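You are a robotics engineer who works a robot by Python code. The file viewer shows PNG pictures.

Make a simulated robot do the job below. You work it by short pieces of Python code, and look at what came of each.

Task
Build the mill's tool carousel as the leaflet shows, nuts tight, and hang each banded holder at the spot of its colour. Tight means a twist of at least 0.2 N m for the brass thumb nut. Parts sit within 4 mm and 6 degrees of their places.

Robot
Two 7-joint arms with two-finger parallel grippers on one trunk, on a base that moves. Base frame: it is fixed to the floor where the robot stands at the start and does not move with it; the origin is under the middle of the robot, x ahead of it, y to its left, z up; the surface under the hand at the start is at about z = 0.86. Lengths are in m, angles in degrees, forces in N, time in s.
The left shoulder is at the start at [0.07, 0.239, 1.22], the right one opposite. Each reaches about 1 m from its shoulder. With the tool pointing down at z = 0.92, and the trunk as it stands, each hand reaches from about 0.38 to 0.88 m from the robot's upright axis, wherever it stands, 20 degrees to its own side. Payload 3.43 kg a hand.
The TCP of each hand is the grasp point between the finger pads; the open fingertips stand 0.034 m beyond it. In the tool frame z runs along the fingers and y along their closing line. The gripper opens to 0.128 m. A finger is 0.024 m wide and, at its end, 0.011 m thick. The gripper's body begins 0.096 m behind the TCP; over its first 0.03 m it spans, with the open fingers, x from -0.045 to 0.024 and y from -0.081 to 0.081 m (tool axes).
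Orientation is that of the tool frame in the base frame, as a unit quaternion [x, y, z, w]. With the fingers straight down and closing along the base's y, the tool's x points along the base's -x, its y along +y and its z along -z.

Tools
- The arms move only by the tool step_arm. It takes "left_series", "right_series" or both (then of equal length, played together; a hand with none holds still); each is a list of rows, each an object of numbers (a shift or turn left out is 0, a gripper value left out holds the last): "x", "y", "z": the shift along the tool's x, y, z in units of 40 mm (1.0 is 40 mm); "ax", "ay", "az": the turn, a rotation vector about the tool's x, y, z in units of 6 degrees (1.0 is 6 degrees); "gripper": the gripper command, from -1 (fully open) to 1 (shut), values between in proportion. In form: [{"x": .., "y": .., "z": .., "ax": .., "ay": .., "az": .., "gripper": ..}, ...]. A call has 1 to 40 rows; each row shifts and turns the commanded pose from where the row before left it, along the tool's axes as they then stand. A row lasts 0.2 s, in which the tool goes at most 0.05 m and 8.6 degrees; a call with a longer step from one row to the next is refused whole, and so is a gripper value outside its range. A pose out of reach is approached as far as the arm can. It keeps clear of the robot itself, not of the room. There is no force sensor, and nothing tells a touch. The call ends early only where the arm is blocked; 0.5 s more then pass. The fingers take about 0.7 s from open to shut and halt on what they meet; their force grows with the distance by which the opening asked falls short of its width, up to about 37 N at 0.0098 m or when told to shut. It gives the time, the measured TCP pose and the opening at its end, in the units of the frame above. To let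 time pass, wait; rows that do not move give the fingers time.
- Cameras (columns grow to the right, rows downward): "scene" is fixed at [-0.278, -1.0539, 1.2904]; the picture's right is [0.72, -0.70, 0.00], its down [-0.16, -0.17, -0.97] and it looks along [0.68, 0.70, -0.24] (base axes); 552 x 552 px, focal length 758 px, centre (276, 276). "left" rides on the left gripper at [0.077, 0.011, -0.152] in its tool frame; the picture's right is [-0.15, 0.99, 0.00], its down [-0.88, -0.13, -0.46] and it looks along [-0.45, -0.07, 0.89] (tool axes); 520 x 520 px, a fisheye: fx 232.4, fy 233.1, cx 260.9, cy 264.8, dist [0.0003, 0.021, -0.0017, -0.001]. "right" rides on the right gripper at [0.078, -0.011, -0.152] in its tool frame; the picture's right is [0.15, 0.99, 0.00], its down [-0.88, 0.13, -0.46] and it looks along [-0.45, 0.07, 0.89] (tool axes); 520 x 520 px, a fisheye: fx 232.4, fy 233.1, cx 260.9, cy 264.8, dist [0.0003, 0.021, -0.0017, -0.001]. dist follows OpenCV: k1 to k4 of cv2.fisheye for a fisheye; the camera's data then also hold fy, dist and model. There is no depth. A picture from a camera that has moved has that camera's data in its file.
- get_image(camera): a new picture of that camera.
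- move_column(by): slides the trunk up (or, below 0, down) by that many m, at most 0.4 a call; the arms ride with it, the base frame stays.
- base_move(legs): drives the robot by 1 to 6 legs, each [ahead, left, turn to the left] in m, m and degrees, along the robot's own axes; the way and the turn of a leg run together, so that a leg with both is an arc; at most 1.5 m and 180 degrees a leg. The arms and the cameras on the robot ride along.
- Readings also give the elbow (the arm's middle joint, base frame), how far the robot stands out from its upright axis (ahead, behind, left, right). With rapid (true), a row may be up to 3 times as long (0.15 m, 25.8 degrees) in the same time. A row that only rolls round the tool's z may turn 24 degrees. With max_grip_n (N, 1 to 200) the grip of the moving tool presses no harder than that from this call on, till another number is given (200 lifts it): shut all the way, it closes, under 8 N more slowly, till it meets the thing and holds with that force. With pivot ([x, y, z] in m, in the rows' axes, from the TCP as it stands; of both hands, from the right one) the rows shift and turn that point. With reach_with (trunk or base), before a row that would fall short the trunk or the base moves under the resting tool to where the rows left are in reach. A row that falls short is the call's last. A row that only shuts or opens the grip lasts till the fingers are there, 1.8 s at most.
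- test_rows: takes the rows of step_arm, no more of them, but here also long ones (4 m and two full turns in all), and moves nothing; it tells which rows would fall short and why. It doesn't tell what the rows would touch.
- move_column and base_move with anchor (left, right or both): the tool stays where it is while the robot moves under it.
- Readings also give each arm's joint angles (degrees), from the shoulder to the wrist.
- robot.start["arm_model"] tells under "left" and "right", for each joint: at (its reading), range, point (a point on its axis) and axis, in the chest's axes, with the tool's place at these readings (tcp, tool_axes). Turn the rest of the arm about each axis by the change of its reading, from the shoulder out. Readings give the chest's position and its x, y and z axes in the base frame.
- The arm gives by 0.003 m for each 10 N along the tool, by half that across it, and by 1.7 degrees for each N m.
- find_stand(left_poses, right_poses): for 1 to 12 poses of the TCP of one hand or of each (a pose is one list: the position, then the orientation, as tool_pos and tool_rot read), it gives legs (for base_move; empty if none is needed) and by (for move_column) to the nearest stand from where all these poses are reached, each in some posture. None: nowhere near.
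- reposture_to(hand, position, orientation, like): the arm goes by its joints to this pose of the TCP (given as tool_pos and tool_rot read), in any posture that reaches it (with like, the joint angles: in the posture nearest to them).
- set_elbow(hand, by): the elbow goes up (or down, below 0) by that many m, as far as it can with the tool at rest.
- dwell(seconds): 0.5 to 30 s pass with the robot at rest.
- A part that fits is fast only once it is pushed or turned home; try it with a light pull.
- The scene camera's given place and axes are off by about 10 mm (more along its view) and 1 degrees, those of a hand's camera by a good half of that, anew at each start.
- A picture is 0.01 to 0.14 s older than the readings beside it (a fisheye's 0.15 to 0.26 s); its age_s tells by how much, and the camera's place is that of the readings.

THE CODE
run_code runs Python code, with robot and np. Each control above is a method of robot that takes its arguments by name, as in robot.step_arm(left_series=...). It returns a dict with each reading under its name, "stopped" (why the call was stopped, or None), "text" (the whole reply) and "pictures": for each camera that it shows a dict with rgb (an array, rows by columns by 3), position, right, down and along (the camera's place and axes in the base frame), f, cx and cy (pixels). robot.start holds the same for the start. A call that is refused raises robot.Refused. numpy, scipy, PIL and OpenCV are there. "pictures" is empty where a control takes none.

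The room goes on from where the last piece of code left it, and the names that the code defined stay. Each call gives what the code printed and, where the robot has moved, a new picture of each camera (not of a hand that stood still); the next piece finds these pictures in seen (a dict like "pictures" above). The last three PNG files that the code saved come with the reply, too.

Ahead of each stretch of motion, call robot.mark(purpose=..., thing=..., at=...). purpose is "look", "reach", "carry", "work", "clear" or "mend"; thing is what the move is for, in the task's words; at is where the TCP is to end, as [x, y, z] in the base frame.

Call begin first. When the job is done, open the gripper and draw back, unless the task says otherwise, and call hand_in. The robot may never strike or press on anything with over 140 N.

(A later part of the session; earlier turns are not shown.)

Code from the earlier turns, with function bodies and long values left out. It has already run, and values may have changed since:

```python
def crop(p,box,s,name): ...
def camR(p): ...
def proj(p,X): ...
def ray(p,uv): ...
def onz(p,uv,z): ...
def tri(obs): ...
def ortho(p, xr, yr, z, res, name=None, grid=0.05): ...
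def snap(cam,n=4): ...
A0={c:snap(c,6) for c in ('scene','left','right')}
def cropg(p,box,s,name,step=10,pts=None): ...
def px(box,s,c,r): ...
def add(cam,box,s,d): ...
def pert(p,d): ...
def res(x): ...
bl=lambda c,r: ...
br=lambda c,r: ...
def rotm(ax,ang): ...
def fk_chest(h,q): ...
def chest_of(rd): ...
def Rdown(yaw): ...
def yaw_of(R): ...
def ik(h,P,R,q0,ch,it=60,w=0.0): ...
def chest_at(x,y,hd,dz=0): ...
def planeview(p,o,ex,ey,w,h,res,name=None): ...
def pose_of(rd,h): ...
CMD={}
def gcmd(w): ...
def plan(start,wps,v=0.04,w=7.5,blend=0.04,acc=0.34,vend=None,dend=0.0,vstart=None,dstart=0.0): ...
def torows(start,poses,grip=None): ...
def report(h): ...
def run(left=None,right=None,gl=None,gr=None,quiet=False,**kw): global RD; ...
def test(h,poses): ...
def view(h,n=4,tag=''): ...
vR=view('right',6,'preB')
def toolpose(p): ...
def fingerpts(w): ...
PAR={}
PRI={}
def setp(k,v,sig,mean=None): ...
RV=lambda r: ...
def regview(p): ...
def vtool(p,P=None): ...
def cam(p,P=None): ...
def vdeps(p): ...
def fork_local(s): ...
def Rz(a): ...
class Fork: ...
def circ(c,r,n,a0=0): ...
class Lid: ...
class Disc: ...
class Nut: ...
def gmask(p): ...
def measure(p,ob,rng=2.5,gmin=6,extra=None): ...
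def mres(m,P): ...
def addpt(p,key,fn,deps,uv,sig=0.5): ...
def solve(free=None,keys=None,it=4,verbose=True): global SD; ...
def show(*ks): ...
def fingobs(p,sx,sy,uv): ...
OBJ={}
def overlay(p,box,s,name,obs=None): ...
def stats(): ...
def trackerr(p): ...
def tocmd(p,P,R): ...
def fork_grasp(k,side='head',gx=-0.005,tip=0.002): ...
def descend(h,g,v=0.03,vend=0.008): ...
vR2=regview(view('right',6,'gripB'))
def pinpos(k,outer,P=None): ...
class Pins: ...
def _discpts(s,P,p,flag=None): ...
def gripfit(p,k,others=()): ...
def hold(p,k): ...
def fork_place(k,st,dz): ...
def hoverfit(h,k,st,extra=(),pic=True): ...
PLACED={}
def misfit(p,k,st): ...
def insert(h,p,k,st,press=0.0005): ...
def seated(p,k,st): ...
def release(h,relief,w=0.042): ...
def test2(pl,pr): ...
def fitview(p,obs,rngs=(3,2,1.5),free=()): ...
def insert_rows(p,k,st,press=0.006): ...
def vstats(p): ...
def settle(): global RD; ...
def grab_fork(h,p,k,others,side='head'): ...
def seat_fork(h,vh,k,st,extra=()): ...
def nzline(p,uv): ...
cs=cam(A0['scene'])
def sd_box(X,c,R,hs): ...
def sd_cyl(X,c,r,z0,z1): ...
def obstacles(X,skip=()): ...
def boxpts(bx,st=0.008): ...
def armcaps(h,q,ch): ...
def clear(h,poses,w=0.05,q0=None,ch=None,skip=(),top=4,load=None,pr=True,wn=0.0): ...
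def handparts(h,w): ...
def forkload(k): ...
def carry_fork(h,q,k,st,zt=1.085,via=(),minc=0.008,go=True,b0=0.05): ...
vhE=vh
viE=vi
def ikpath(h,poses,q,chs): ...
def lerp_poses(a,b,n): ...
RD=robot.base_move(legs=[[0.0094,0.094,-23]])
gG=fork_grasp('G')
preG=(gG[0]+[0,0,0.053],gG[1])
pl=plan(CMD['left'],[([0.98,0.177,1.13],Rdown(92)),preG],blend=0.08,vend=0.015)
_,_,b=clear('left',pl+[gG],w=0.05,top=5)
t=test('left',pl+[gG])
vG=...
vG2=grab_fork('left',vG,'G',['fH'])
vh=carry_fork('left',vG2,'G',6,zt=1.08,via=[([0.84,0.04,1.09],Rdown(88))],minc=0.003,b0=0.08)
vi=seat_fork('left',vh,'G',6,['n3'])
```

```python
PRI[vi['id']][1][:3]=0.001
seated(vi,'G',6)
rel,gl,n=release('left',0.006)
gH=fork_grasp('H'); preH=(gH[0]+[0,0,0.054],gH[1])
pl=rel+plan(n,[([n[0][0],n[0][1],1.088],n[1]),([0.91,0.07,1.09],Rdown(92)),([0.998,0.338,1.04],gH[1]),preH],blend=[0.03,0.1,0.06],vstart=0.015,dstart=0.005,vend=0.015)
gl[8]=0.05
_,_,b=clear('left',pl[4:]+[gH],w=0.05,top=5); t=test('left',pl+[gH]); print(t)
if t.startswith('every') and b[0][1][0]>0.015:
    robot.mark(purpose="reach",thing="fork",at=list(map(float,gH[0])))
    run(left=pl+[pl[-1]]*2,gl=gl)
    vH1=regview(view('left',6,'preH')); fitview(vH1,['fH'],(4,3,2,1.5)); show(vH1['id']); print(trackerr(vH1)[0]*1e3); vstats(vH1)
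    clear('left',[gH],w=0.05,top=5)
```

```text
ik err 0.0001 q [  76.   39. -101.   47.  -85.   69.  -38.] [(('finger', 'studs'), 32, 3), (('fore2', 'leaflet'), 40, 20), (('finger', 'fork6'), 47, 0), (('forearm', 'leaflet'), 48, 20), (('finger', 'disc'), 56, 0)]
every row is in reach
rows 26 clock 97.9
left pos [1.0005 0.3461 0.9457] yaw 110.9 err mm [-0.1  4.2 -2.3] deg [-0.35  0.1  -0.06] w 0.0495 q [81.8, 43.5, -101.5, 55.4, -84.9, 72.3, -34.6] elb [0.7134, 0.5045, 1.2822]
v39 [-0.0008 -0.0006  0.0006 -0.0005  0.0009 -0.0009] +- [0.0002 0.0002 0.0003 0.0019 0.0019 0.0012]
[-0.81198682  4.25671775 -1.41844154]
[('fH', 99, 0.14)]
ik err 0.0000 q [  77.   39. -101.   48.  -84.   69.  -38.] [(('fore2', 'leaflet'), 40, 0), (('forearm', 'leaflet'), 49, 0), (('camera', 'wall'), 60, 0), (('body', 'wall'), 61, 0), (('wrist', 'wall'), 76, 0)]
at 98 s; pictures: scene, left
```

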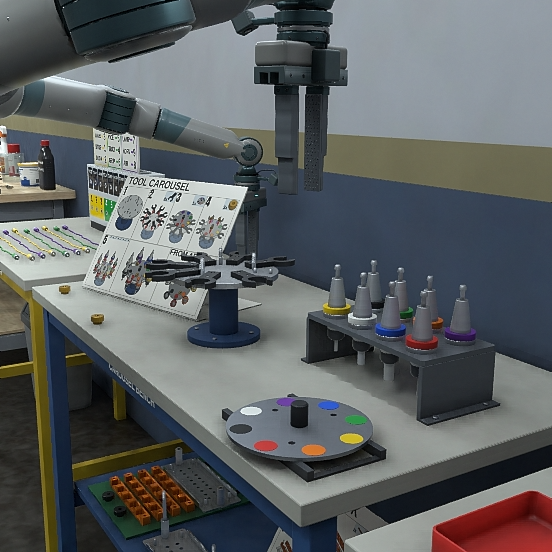

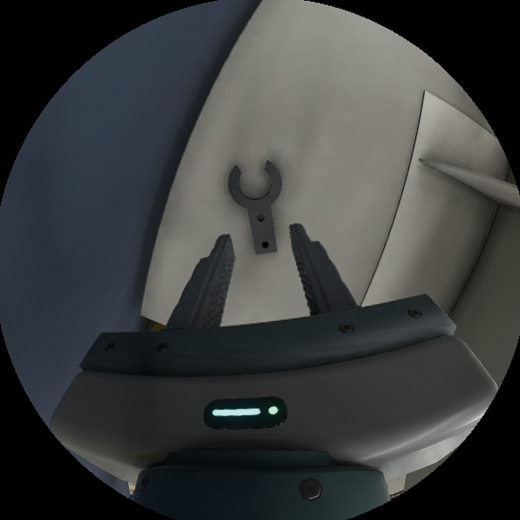

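```python
vH2=grab_fork('left',vH1,'H',[])
assert 0.021<RD['left_gripper_width']<0.025
g=tocmd(vH2,*fork_place('H',5,0.014)); s=CMD['left']
pl=plan(s,[([s[0][0],s[0][1]-0.005,1.05],s[1]),([0.90,0.06,1.088],Rdown(117)),([g[0][0],g[0][1],1.085],g[1]),g],blend=[0.09,0.1,0.03],vend=0.01,dend=0.003,vstart=0.015,dstart=0.005)
_,e,b=clear('left',pl,w=0.024,load=forkload('H'),top=5)
lidp=PAR['lid']; print(lidp)
pr=plan(CMD['right'],[([lidp[0],lidp[1],0.965],Rdown(-83))],vend=0.015)
clear('right',pr,top=2); t=test2(pl,pr); print(t)
if t.startswith('every') and b[0][1][0]>0.003:
    robot.mark(purpose="carry",thing="fork",at=list(map(float,g[0])))
    run(left=pl+[pl[-1]]*2,right=pr,gr={2:0.05})
    vh=hoverfit('left','H',5); misfit(vh,'H',5); overlay(vh,(120,100,400,360),4,'a.png'); vstats(vh)
    vLid=regview(view('right',6,'prelid')); fitview(vLid,['lid'],(4,3,2,1.5)); show(vLid['id']); vstats(vLid); overlay(vLid,(130,100,400,350),4,'b.png')
```

```text
rows 6 clock 100.2
left pos [1.0014 0.3411 0.8939] yaw 111.3 err mm [ 0.   3.4 -1.5] deg [-0.18  0.28  0.19] w 0.0228 q [76.8, 40.0, -101.0, 49.0, -84.8, 68.6, -36.7] elb [0.7142, 0.4842, 1.2556]
hH [ 3.87 -0.   35.17] [[1.0, 0.0038, -0.0008], [0.0038, -1.0, 0.0019], [-0.0008, -0.0019, -1.0]]
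ik err 0.0000 q [  92.   12. -102.   91.  -89.   78.   43.] [(('load', 'studs'), 6, 19), (('load', 'disc'), 16, 20), (('finger', 'disc'), 17, 20), (('finger', 'studs'), 22, 19), (('finger', 'fork6'), 39, 20)]
[ 0.41694957 -0.39393757  0.87702099 -2.9347475 ]
ik err 0.0001 q [  85.   72. -107.  115. -101.   71.  -74.] [(('finger', 'rack'), 132, 9), (('body', 'red'), 136, 9)]
every row is in reach
rows 23 clock 105.1
left pos [ 0.6841 -0.0568  1.039 ] yaw 121.6 err mm [ 0.2  3.6 -0.2] deg [-0.09 -0.02 -0.1 ] w 0.0228 q [92.4, 12.5, -102.6, 92.8, -88.4, 77.9, 44.4] elb [0.7223, 0.275, 1.3457]
right pos [ 0.4187 -0.3922  0.9667] yaw -83.2 err mm [1.8 1.7 1.7] deg [-0.09  0.08 -0.19] w 0.05 q [83.8, 72.3, -104.6, 116.6, -101.5, 72.6, -73.4] elb [0.1106, -0.487, 1.3132]
outer [-0.69 -0.71 15.69] inner [-0.57 -0.59 15.56] tilt [-0.48 -0.01] held [ 3.87 -0.   35.34  0.53  3.01 -0.94]
[('disc', 9, 0.32), ('hH', 67, 0.18), ('p7', 31, 0.18), ('p4', 65, 0.17), ('p3', 15, 0.19), ('p6', 77, 0.18)]
v42 [ 0.0007 -0.0001 -0.0008  0.0005 -0.0003  0.0008] +- [0.0002 0.0002 0.0002 0.0016 0.0017 0.0008]
[('lid', 72, 0.11)]
at 105 s; pictures: scene, right, left, a.png, b.png
```

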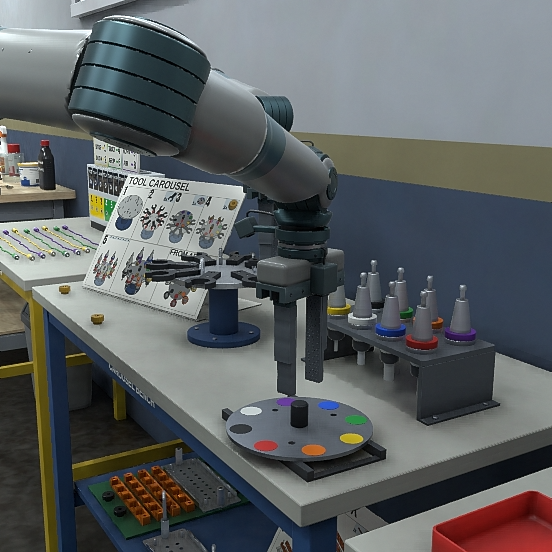

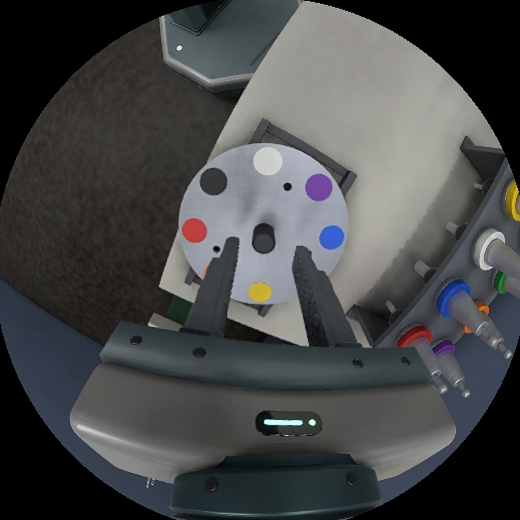

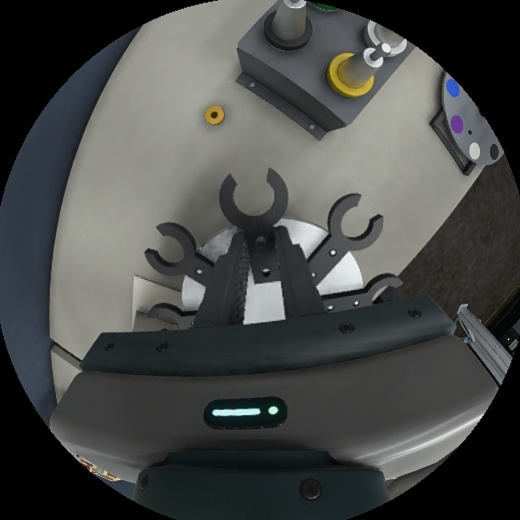

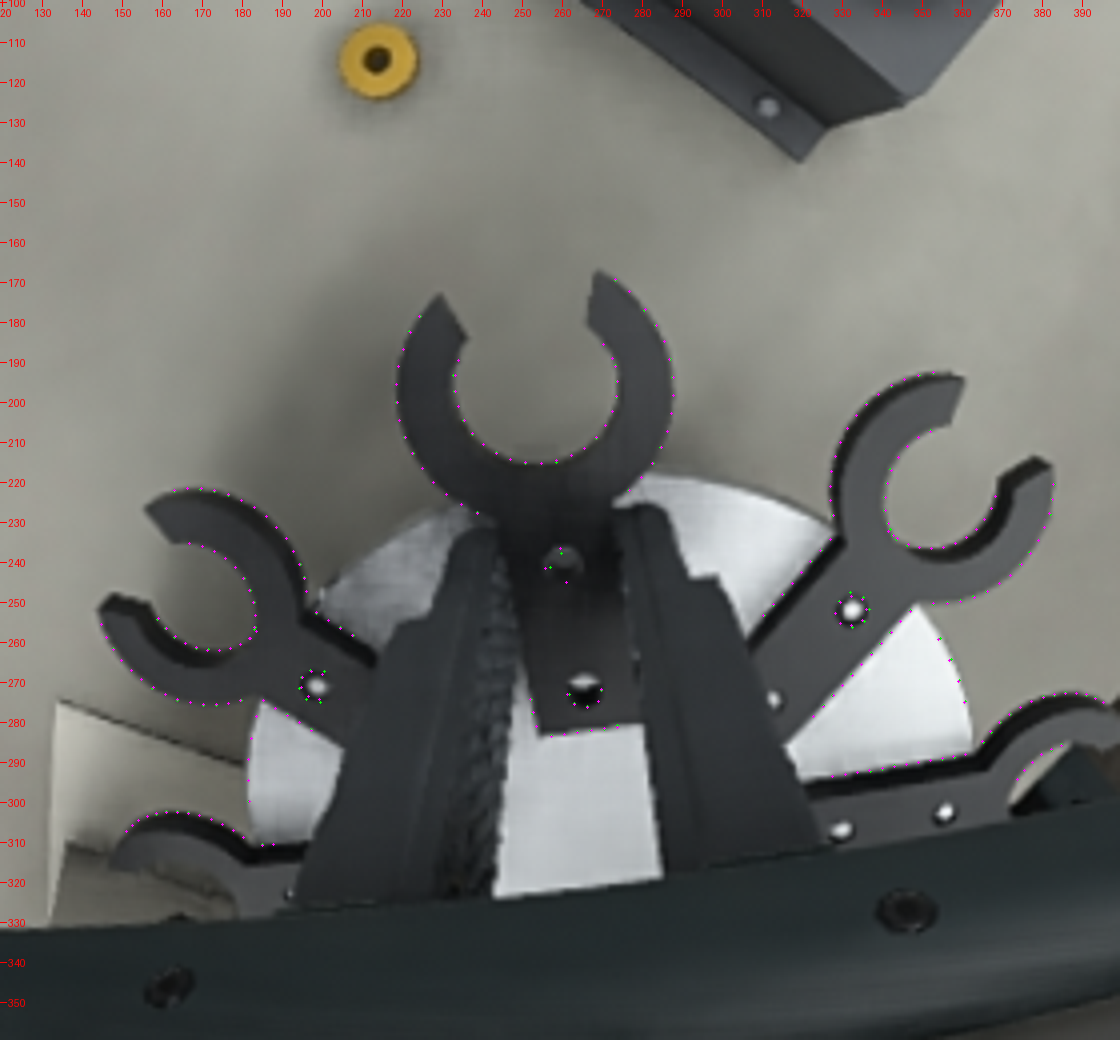

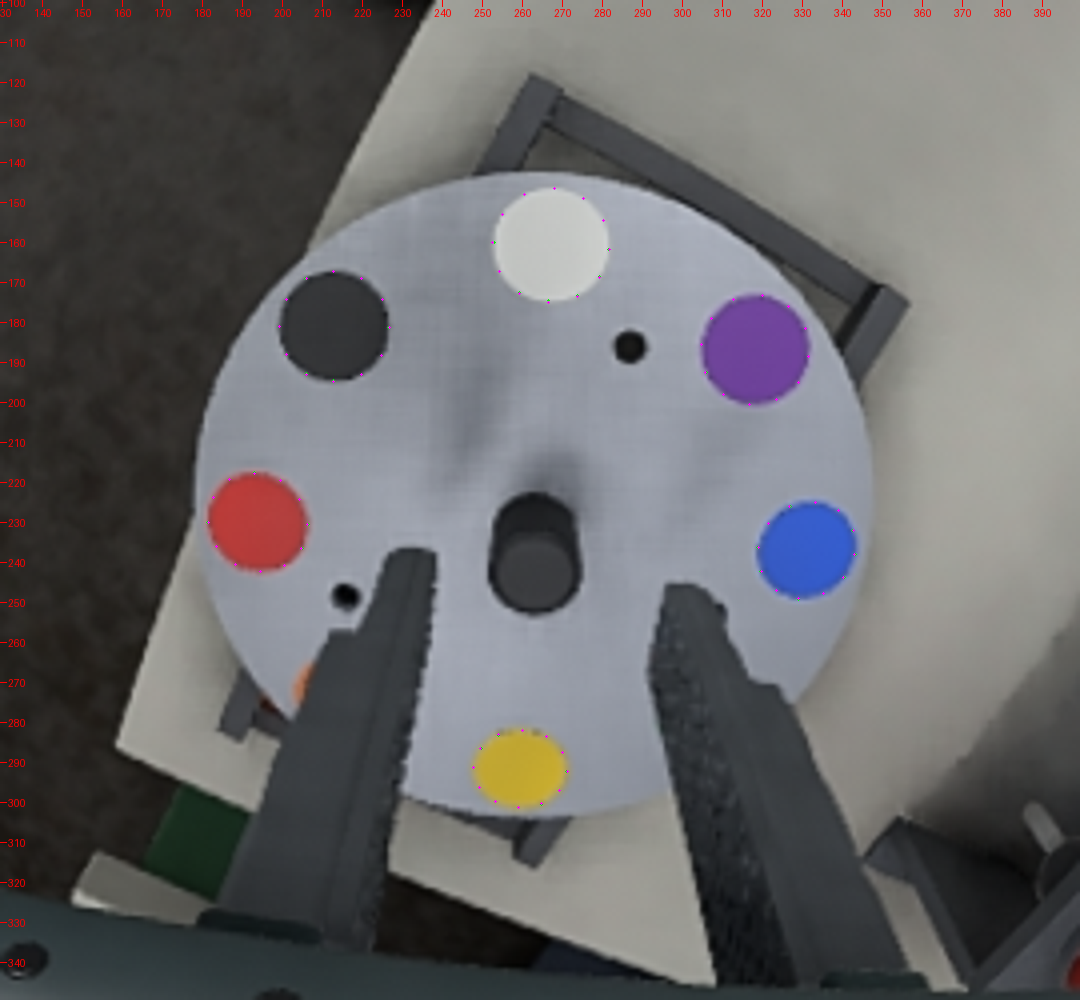

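```python
fitview(vh,['n3','lid'],(2,),['hH']); solve(it=1); misfit(vh,'H',5)
pl=insert_rows(vh,'H',5)
lidp=PAR['lid']; gL=tocmd(vLid,[lidp[0],lidp[1],lidp[2]+0.004+0.034],Rdown(-83)); pr=descend('right',gL); n=max(len(pl),len(pr))
robot.mark(purpose="carry",thing="fork",at=list(map(float,pl[-1][0]+[0,0,0.006])))
run(left=pl+[pl[-1]]*(n+1-len(pl)),right=pr+[pr[-1]]*(n+1-len(pr)),gr={n:0})
vi=hoverfit('left','H',5,extra=['n3']); misfit(vi,'H',5); print(trackerr(vi)[0]*1e3); cropg(vi,(150,170,370,330),5,'a.png')
vLid2=regview(view('right',6,'griplid'))
```

```text
outer [-0.51 -0.56 15.44] inner [-0.41 -0.47 15.34] tilt [-0.4  -0.03] held [ 3.920e+00  1.000e-02  3.529e+01  5.000e-01  2.910e+00 -6.300e-01]
rows 9 clock 107.7
left pos [ 0.684  -0.0565  1.0237] yaw 122.0 err mm [-0.6  3.4  5.9] deg [-0.26 -0.31  0.07] w 0.0228 q [90.9, 12.4, -103.2, 92.0, -89.7, 76.8, 44.5] elb [0.7184, 0.2724, 1.3368]
right pos [ 0.416  -0.3932  0.9159] yaw -82.9 err mm [1.2 1.7 1.5] deg [-0.06  0.11 -0.05] w 0.0235 q [79.0, 70.2, -107.2, 113.2, -105.4, 66.5, -73.1] elb [0.123, -0.483, 1.2949]
outer [0.27 0.4  0.2 ] inner [ 0.18  0.36 -0.01] tilt [-0.34  0.25] held [ 3.900e+00 -3.000e-02  3.527e+01  4.700e-01  4.610e+00  2.400e-01]
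[-0.34341592  3.07632234  5.5205187 ]
at 108 s; pictures: scene, right, left, a.png
```

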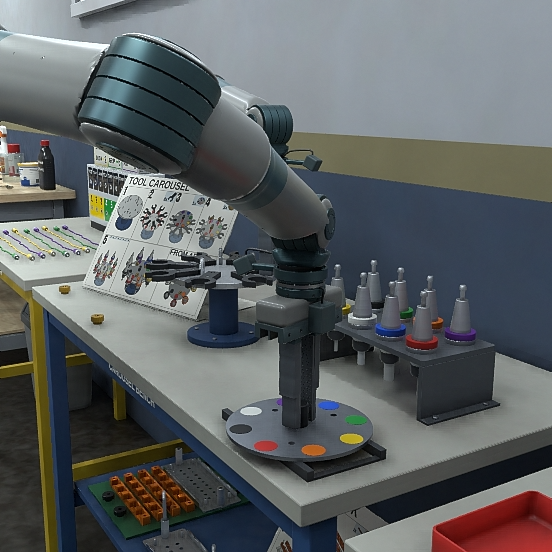

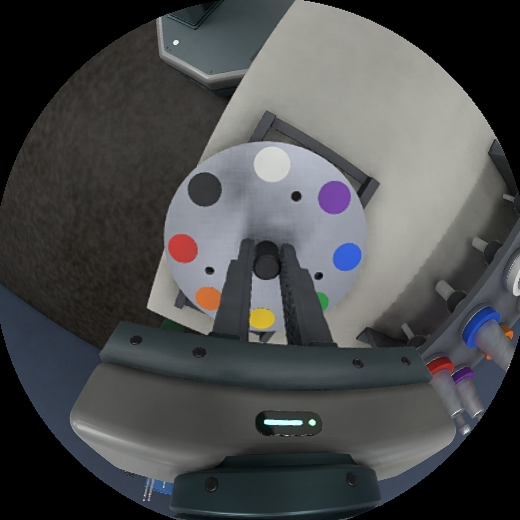

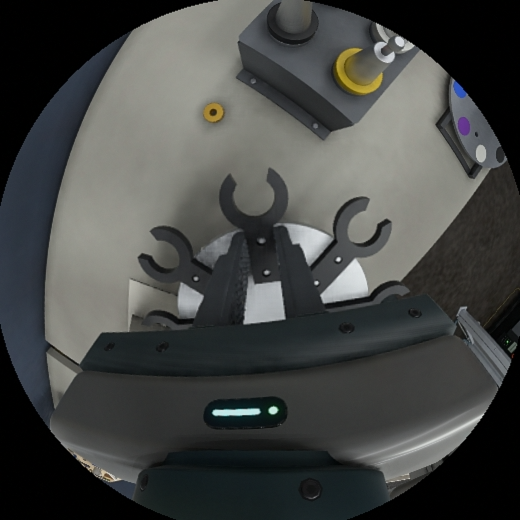

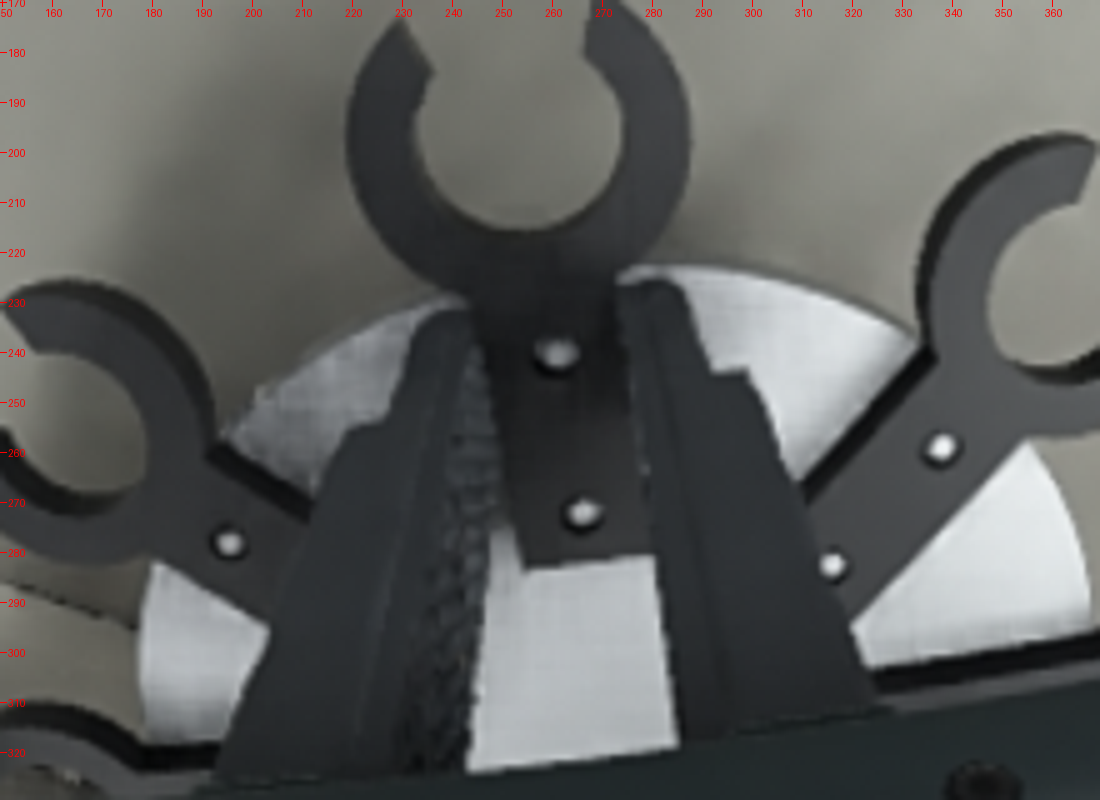

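```python
PRI[vi['id']][1][:3]=0.001
seated(vi,'H',5)
HA=np.radians([22.5,-112.5,-202.5])   # from the red spot / from station 0
setp('lholes',np.r_[(0.058*np.c_[np.cos(HA),np.sin(HA)]).ravel(),0.0042],[0.001]*6+[0.001])
def _lidpts(s,P,p,flag=None):
    o,R=s.frame(P,p); rs,r,Ro,rh,hr=P['lshape']; Xs=[];Ns=[]
    for k in range(8):
        a=-k*np.pi/4; X,N=circ([rs*np.cos(a),rs*np.sin(a),0],r,12); Xs.append(X);Ns.append(N)
    for k in range(3):
        X,N=circ([*P['lholes'][2*k:2*k+2],-0.0003],P['lholes'][6],12); Xs.append(X);Ns.append(N)
    X=np.vstack(Xs);N=np.vstack(Ns); return o+X@R.T,N@R.T,None,np.zeros(len(X)),np.full(len(X),2)
Lid.pts=_lidpts; OBJ['lid'].deps.append('lholes')
class HeldLid(Lid):
    def __init__(s,name): s.name=name; s.deps=[name,'lshape','lholes']
    def frame(s,P,p): v=P[s.name]; tp,tR=vtool(p,P); return tp+tR@v[:3],tR@RV(v[3:6])@s.R0
a0=PAR['pins'][0]
setp('studs',np.r_[(PAR['disc'][:2]+0.058*np.c_[np.cos(a0+HA),np.sin(a0+HA)]).ravel(),0.004,0.034],[0.001]*6+[0.0005,0.003])
class Studs:
    name='studs'; deps=['studs','disc']
    def pts(s,P,p,flag=None):
        v=P['studs']; C=np.c_[v[:6].reshape(3,2),np.full(3,P['disc'][2])]
        if flag is None: d=cam(p,P)['position']-C; flag=np.arctan2(d[:,1],d[:,0])
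        da=np.radians([-90]*5+[-60,-30,0,30,60]+[90]*5); hz=np.array([0.014,0.011,0.008,0.005,0.002,0,0,0,0,0,0.002,0.005,0.008,0.011,0.014])
        a=flag[:,None]+da[None]; N=np.stack([np.cos(a),np.sin(a),0*a],-1); X=C[:,None]+v[6]*N+hz[None,:,None]*[0,0,1]
        return X.reshape(-1,3),N.reshape(-1,3),flag,np.ones(a.size),np.full(a.size,5)
OBJ['studs']=Studs()
setp('lidg',PAR['lid'],[0.002,0.002,0.0002,0.02]); OBJ['lidg']=Lid('lidg'); OBJ['lidg'].deps.append('lholes')
fitview(vLid2,['lidg'],(3,2,1.5),['lidg'])
for rng in (2,1.5):
    for p in (vLid,vR,vR2): measure(p,OBJ['lid'],rng)
    measure(vLid2,OBJ['lidg'],rng)
    for p in (vhE,viE,vR,A0['scene']): measure(p,OBJ['studs'],rng)
    solve(it=1)
show('lholes','lshape','studs','disc','pins','lidg','lid')
hl=PAR['lholes'][:6].reshape(3,2); sl=(PAR['studs'][:6].reshape(3,2)-PAR['disc'][:2])@Rz(PAR['pins'][0])[:2,:2]
print(np.round(hl*1e3,2),np.round(sl*1e3,2),np.linalg.norm(hl,axis=1),np.linalg.norm(sl,axis=1))
overlay(vLid2,(160,135,370,335),5,'a.png'); overlay(viE,(220,55,380,245),6,'b.png',['studs']); cropg(vR,(435,325,485,410),12,'c.png',5)
```

```text
lholes [ 0.0536  0.0223 -0.0222 -0.0535 -0.0536  0.0223  0.0044] +- [0.0001 0.0001 0.0001 0.0001 0.0001 0.0001 0.    ]
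lshape [0.0789 0.0149 0.098  0.058  0.004 ] +- [0.0001 0.     0.003  0.003  0.003 ]
studs [ 0.5805  0.0085  0.6716  0.065   0.6848 -0.0163  0.0039  0.034 ] +- [0.0001 0.0001 0.0001 0.0001 0.0001 0.0001 0.     0.003 ]
disc [0.6376 0.0179 0.9879 0.1035] +- [0.0001 0.0001 0.0002 0.    ]
pins [ 2.9094e+00  6.2000e-02  9.2000e-02  3.5000e-03  8.0000e-03  2.0000e-04
 -1.0000e-04] +- [0.0005 0.0001 0.0001 0.     0.002  0.     0.    ]
lidg [ 0.4158 -0.3947  0.8771 -2.9365] +- [0.0006 0.0006 0.0002 0.0022]
lid [ 0.4168 -0.3939  0.8771 -2.9349] +- [0.0002 0.0002 0.0002 0.0007]
[[ 53.61  22.29]
 [-22.16 -53.52]
 [-53.56  22.25]] [[ 53.39  22.24]
 [-22.22 -53.7 ]
 [-53.78  22.4 ]] [0.05805892 0.05792154 0.05799455] [0.05783655 0.05811168 0.05825925]
at 108 s; pictures: a.png, b.png, c.png
```

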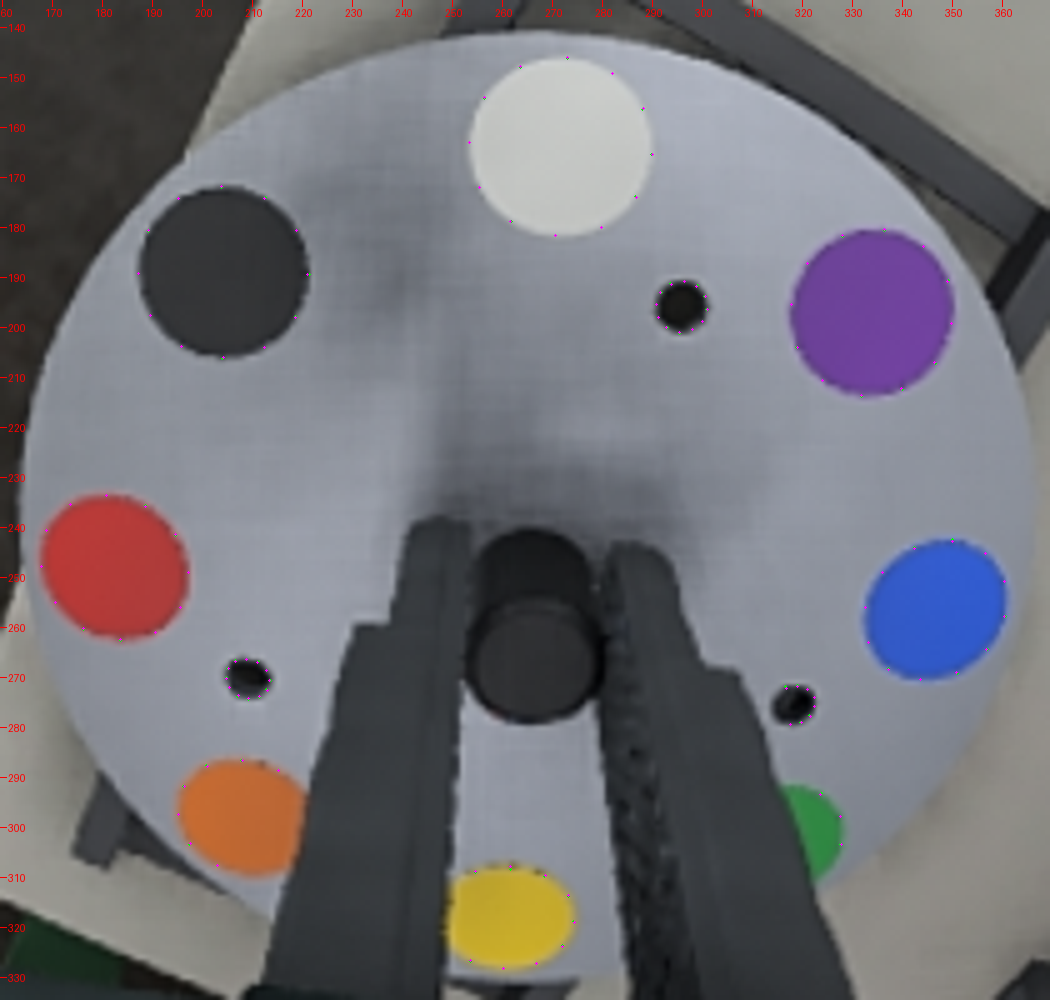

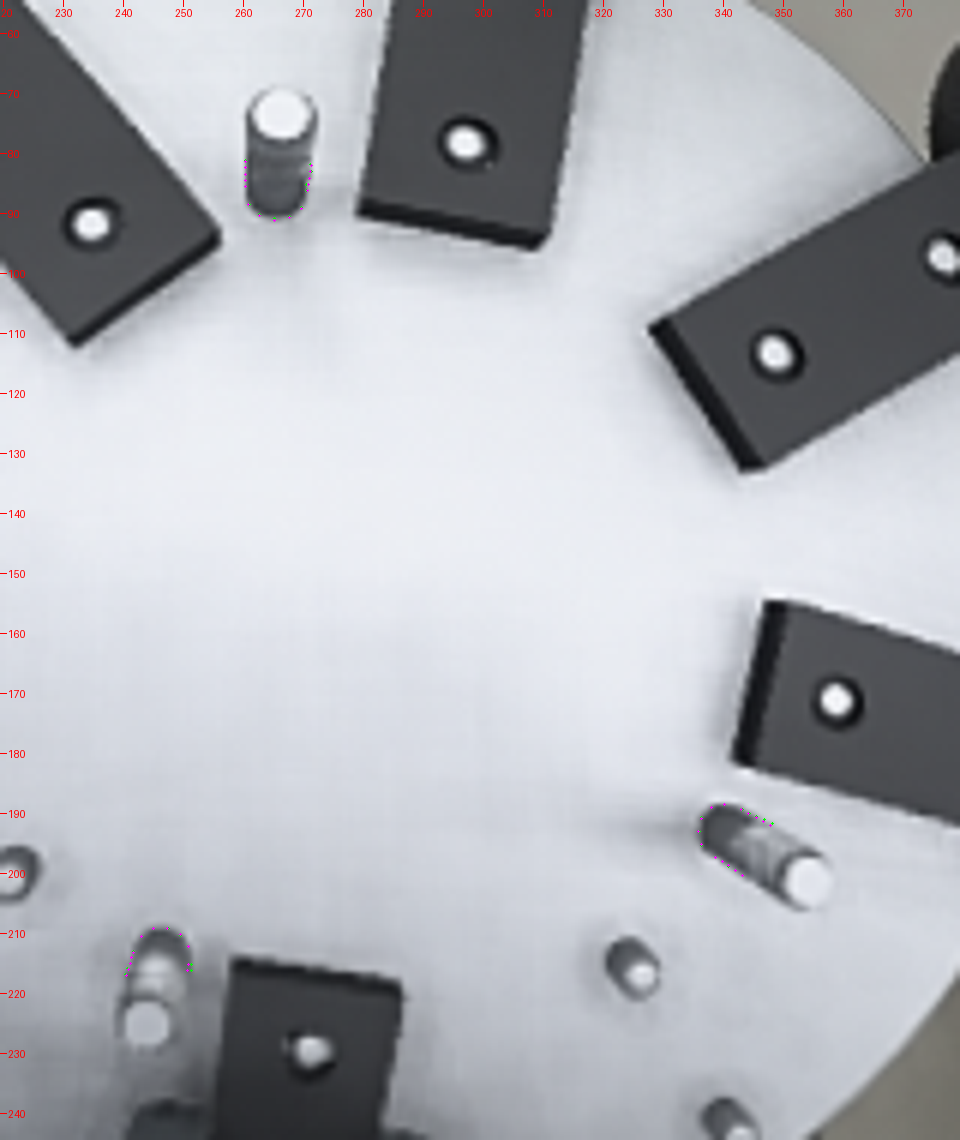

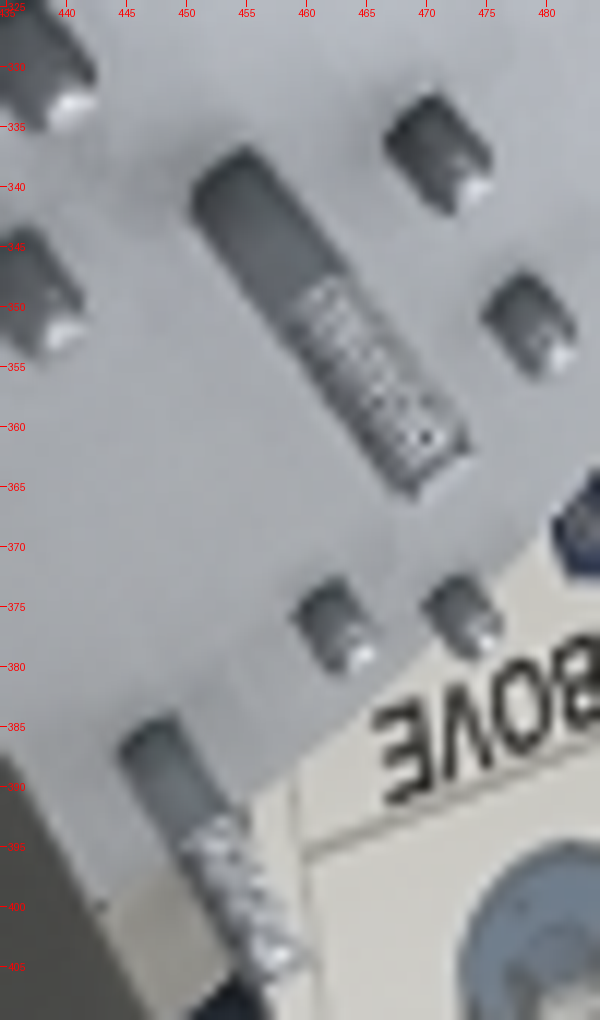

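```python
def zonaxis(p,uv,xy):
    c=cam(p); d=ray(c,uv); o=c['position']; t=((np.array(xy)-o[:2])@d[:2])/(d[:2]@d[:2]); X=o+t*d; return X[2],np.round((X[:2]-xy)*1e3,2)
STUD=PAR['studs'][:6].reshape(3,2)
for i,uv in enumerate(((282,117),(807,882),(146,1024))): print(zonaxis(viE,px((220,55),6,*uv),STUD[i]))
print('side',zonaxis(vR,px((435,325),12,440,472),STUD[0]),zonaxis(vR,px((435,325),12,322,300),STUD[0]))
tp,tR=vtool(vLid2); o,R=OBJ['lidg'].frame(PAR,vLid2)
setp('hlid',np.r_[tR.T@(o-tp),0,0,0],[0.0005,0.0005,0.0005,0.01,0.015,0.005]); OBJ['hlid']=HeldLid('hlid'); OBJ['hlid'].R0=tR.T@R; print(PAR['hlid']*1e3)
def lid_target():
    hl=PAR['lholes'][:6].reshape(3,2); st=PAR['studs'][:6].reshape(3,2); a=hl-hl.mean(0); b=st-st.mean(0)
    th=np.arctan2((a[:,0]*b[:,1]-a[:,1]*b[:,0]).sum(),(a*b).sum()); return st.mean(0)-Rz(th)[:2,:2]@hl.mean(0),th
def lid_place(ztop):
    c,th=lid_target(); v=PAR['hlid']; tR=Rz(th)@(RV(v[3:6])@OBJ['hlid'].R0).T
    return np.r_[c,ztop]-tR@v[:3],tR
print(lid_target(),PAR['disc'])
cropg(A0['scene'],(285,445,345,490),16,'a.png',5,proj(cs,np.vstack([circ([*PAR['lid'][:2],PAR['lid'][2]-dz],0.098,180)[0] for dz in (0,0.006)])))
cropg(A0['scene'],(85,305,112,330),30,'b.png',5,proj(cs,np.vstack([circ([*PAR['n1'],PAR['tab'][0]+dz],r,40)[0] for dz,r in ((0.016,0.0125),(0,0.009),(0.006,0.0125))])))
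show('nshape','n1','n2','n3')
q=RD['left_joint angles']; ch=chest_of(RD)
for nm,P in (('n1',[*PAR['n1'],0.897]),('n2',[*PAR['n2'],0.897]),('s0',[*STUD[0],1.06]),('s1',[*STUD[1],1.06]),('s2',[*STUD[2],1.06])):
    qq,e=ikpath('left',lerp_poses(CMD['left'],(np.array(P),Rdown(200)),10),q,[ch]*10); print(nm,np.round(qq),e)
for nm,P in (('n3',[*PAR['n3'],0.897]),('n1',[*PAR['n1'],0.897]),('s0',[*STUD[0],1.06]),('s1',[*STUD[1],1.06]),('s2',[*STUD[2],1.06])):
    qq,e=ikpath('right',lerp_poses(CMD['right'],(np.array(P),Rdown(-20)),10),RD['right_joint angles'],[ch]*10); print('R',nm,np.round(qq),e)
```

```text
(np.float64(1.0200284804039683), array([0.01, 0.07]))
(np.float64(1.0205377683607368), array([ 0.16, -0.09]))
(np.float64(1.0200008906725249), array([0.01, 0.03]))
side (np.float64(1.0200183865797667), array([ 0., -0.])) (np.float64(1.001967760504436), array([-0.44,  0.31]))
[-1.01798803e+00  1.83283793e-02  3.82933149e+01  0.00000000e+00
  0.00000000e+00  0.00000000e+00]
(array([0.63775726, 0.01788577]), np.float64(2.9094609338539463)) [0.63758666 0.01790165 0.98786211 0.1034538 ]
nshape [0.0124 0.0162 0.003 ] +- [0.     0.0001 0.003 ]
n1 [0.5115 0.2634] +- [0.0001 0.0002]
n2 [0.5895 0.5349] +- [0.0003 0.0003]
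n3 [ 0.791 -0.154] +- [0.0001 0.0001]
n1 [  71.   47. -116.  143. -131.   78.  147.] 1.4882771939080546e-05
n2 [  79.   95. -122.  131. -121.   58.   88.] 7.638126261194726e-05
s0 [  95.   17. -102.  116.  -91.   78.  142.] 4.1065593676136454e-07
s1 [  95.   28. -104.  112.  -90.   78.  126.] 2.4616231675429603e-07
s2 [  94.   18. -103.   98.  -87.   78.  123.] 7.594218594992137e-05
R n3 [  78.    9. -103.   54.  -92.   71. -136.] 8.592238700588454e-05
R n1 [  69.  -15. -107.   99. -112.   83.  -64.] 5.420586032169412e-05
R s0 [ 91.  17. -98. 115. -93.  82. -84.] 1.548787173675546e-05
R s1 [ 90.   5. -97.  95. -90.  83. -93.] 2.7263760364716465e-05
R s2 [  91.   13.  -98.   95.  -90.   82. -102.] 1.8108243280529914e-05
at 108 s; pictures: a.png, b.png
```

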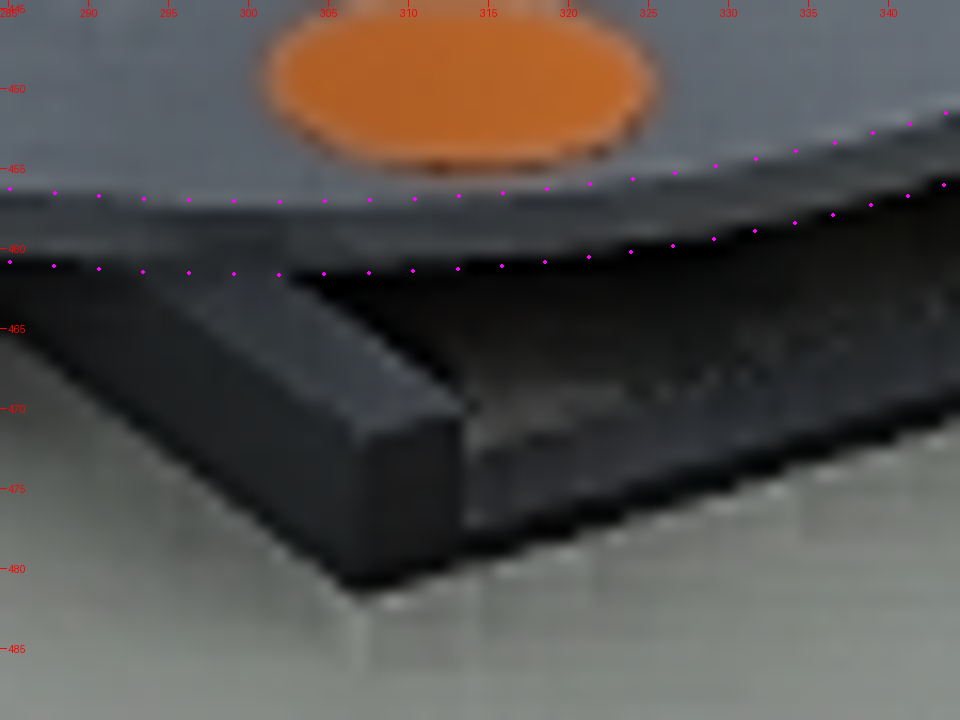

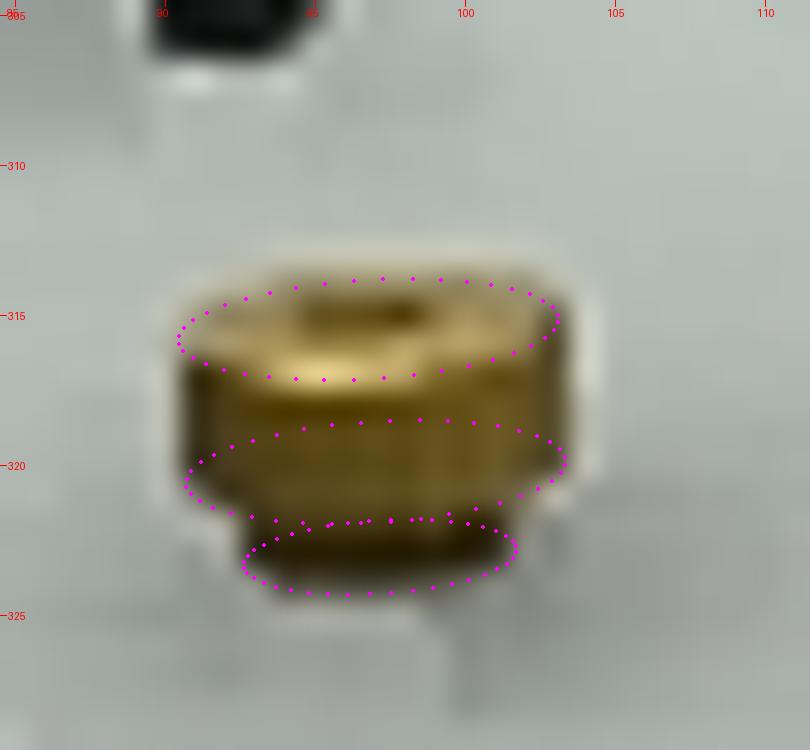

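```python
for i in range(3): PAR['Xs%d'%i]=np.r_[STUD[i],1.02]
rel,gl,n=release('left',0.006)
pl=rel+plan(n,[([n[0][0],n[0][1],1.085],n[1]),([0.585,0.50,1.08],Rdown(225)),([*(PAR['n2']-[0,0.003]),0.95],Rdown(232))],blend=[0.03,0.07],vstart=0.015,dstart=0.005,vend=0.015)
gl[8]=0.046
_,_,b1=clear('left',pl[4:],w=0.046,top=3)
g=tocmd(vLid2,*lid_place(1.020+0.0055+0.005)); s=CMD['right']
pr=[s]*3+plan(s,[([s[0][0],s[0][1],1.0],s[1]),([0.50,-0.24,1.09],Rdown(-92)),([g[0][0],g[0][1],1.095],g[1]),g],v=0.035,blend=[0.05,0.08,0.02],vend=0.008,dend=0.003,vstart=0.012,dstart=0.005)
lidload=np.vstack([PAR['hlid'][:3]+circ([0,0,z],r,60)[0] for z in (0,0.0055) for r in (0.098,0.08,0.058,0.03)])
_,_,b2=clear('right',pr,w=0.024,load=lidload,top=4)
t=test2(pl,pr); print(t,len(pl),len(pr))
for a,b in zip(pl,pr): print(np.round(a[0],2),np.round(b[0],2),end=' ; ')
```

```text
ik err 0.0159 q [  76.   99. -110.  136. -114.   66.  117.] [(('finger', 'studs'), 24, 0), (('finger', 'leaflet'), 43, 19), (('finger', 'fork5'), 47, 0)]
ik err 0.0001 q [ 91.  13. -97. 104. -91.  83.  -4.] [(('load', 'studs'), 1, 23), (('load', 'fork7'), 26, 23), (('load', 'fork6'), 26, 23), (('load', 'fork0'), 26, 23)]
left hand would fall short: row 16, 17 (row 16: joint 4 at its end (1 is at the shoulder); short by 0.02 m and 4.0 degrees; another posture of the arm reaches the last pose; with reach_with the robot looks for a place from which the rows are in reach) 24 24
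[ 0.68 -0.06  1.02] [ 0.41 -0.39  0.91] ; [ 0.68 -0.06  1.02] [ 0.41 -0.39  0.91] ; [ 0.68 -0.06  1.03] [ 0.41 -0.39  0.91] ; [ 0.68 -0.06  1.05] [ 0.41 -0.39  0.92] ; [ 0.68 -0.05  1.08] [ 0.41 -0.39  0.94] ; [ 0.68 -0.02  1.08] [ 0.41 -0.39  0.96] ; [0.67 0.02 1.08] [ 0.42 -0.39  0.99] ; [0.66 0.06 1.08] [ 0.43 -0.37  1.01] ; [0.66 0.1  1.08] [ 0.44 -0.34  1.03] ; [0.65 0.14 1.08] [ 0.46 -0.32  1.05] ; [0.64 0.17 1.08] [ 0.47 -0.29  1.06] ; [0.64 0.21 1.08] [ 0.49 -0.26  1.07] ; [0.63 0.25 1.08] [ 0.5  -0.23  1.08] ; [0.62 0.29 1.08] [ 0.52 -0.2   1.09] ; [0.62 0.33 1.08] [ 0.54 -0.17  1.09] ; [0.61 0.36 1.08] [ 0.55 -0.14  1.09] ; [0.6  0.4  1.08] [ 0.57 -0.11  1.09] ; [0.6  0.44 1.08] [ 0.58 -0.08  1.09] ; [0.59 0.48 1.07] [ 0.6  -0.06  1.09] ; [0.59 0.51 1.04] [ 0.61 -0.03  1.09] ; [0.59 0.52 1.01] [0.63 0.   1.09] ; [0.59 0.53 0.98] [0.64 0.02 1.09] ; [0.59 0.53 0.96] [0.64 0.02 1.07] ; [0.59 0.53 0.95] [0.64 0.02 1.07] ;
at 108 s; pictures: scene
```

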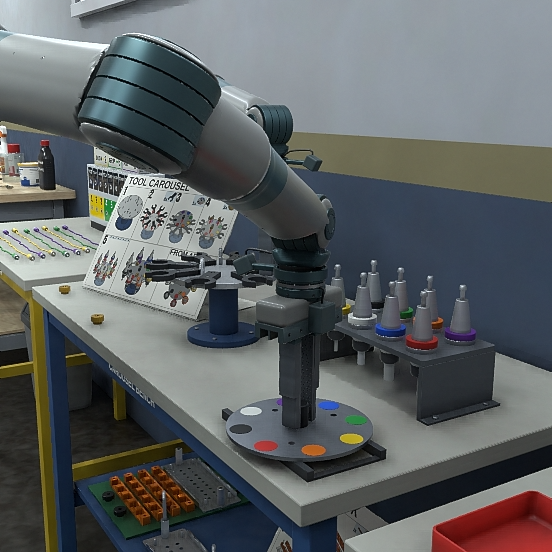

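```python
pl=rel+plan(n,[([n[0][0],n[0][1],1.085],n[1]),([0.65,0.42,1.07],Rdown(210)),([0.595,0.53,0.99],Rdown(232)),([*(PAR['n2']-[0,0.003]),0.95],Rdown(232))],blend=[0.03,0.07,0.02],vstart=0.015,dstart=0.005,vend=0.015)
_,_,b1=clear('left',pl[4:],w=0.046,top=3)
g=tocmd(vLid2,*lid_place(1.020+0.0055+0.0065)); s=CMD['right']
pr=[s]*3+plan(s,[([s[0][0],s[0][1],1.0],s[1]),([0.50,-0.24,1.095],Rdown(-92)),([g[0][0],g[0][1],1.10],g[1]),g],v=0.035,blend=[0.05,0.08,0.02],vend=0.008,dend=0.003,vstart=0.012,dstart=0.005)
t=test2(pl,pr); print(t,len(pl),len(pr))
def notunder(p):
    def f(X,uv,K):
        o,R=OBJ['hlid'].frame(PAR,p); c=cam(p)['position']; ok=np.ones(len(X),bool)
        for zz in (0,-0.0055):
            t=(o[2]+zz-c[2])/(X[:,2]-c[2]); ok&=np.linalg.norm((c+(X-c)*t[:,None]-o)[:,:2],axis=1)>0.1015
        return ok
    return f
def lidfit(extra=()):
    p=regview(view('right',6,'hoverlid'))
    for rng in (4,3,2,1.5):
        measure(p,OBJ['hlid'],rng)
        for o in tuple(extra)+tuple(PLACED.values()): measure(p,OBJ[o],rng,extra=notunder(p))
        solve(free=[p['id'],'hlid'],it=2)
    return p
def lidmis(p):
    o,R=OBJ['hlid'].frame(PAR,p); hl=np.c_[PAR['lholes'][:6].reshape(3,2),np.zeros(3)]@R.T+o
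    print('holes-studs',np.round((hl[:,:2]-PAR['studs'][:6].reshape(3,2))*1e3,2).tolist(),'z',np.round(hl[:,2],4),'tilt',np.round(np.degrees(R[:2,2]),2),'held',np.round(PAR['hlid']*1e3,2))
if t.startswith('every') and b1[0][1][0]>0.012:
    robot.mark(purpose="carry",thing="cover",at=list(map(float,g[0])))
    run(left=pl,right=pr+[pr[-1]]*2,gl=gl)
    vLh=lidfit(); lidmis(vLh); vstats(vLh); overlay(vLh,(110,70,420,360),4,'a.png')
    vN2=regview(view('left',6,'pren2')); fitview(vN2,['n2'],(4,3,2,1.5)); show(vN2['id']); overlay(vN2,(200,170,320,290),6,'b.png')
```

```text
ik err 0.0000 q [  92.  100. -123.  136. -114.   69.  116.] [(('finger', 'studs'), 23, 4), (('finger', 'leaflet'), 43, 18), (('finger', 'fork2'), 45, 6)]
every row is in reach 23 24
rows 26 clock 114.1
left pos [0.5892 0.5348 0.9471] yaw -127.9 err mm [-0.3  2.9 -2.9] deg [-0.15  0.05  0.05] w 0.0457 q [89.4, 101.0, -121.6, 136.9, -114.8, 68.4, 115.8] elb [0.4211, 0.7958, 1.3208]
right pos [0.6372 0.0176 1.0697] yaw -107.7 err mm [-0.  -0.1  0.4] deg [-0.09 -0.05  0.22] w 0.0235 q [91.8, 13.1, -97.0, 105.5, -90.5, 82.9, -2.8] elb [0.485, -0.2813, 1.3474]
holes-studs [[-0.49, 0.61], [-0.75, 1.05], [-0.29, 1.5]] z [1.0312 1.0316 1.0315] tilt [-0.16 -0.08] held [-1.000e+00  3.000e-02  3.829e+01  1.440e+00  1.210e+00 -1.600e+00]
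[('hlid', 108, 0.13), ('p0', 26, 0.16), ('p7', 15, 0.24), ('p2', 49, 0.11), ('p1', 48, 0.12), ('p4', 29, 0.11), ('p3', 47, 0.1), ('p5', 7, 0.96)]
v46 [-0.001   0.0006  0.      0.0005  0.0007  0.    ] +- [0.0002 0.0002 0.0005 0.0019 0.0019 0.002 ]
at 114 s; pictures: scene, right, left, a.png, b.png
```

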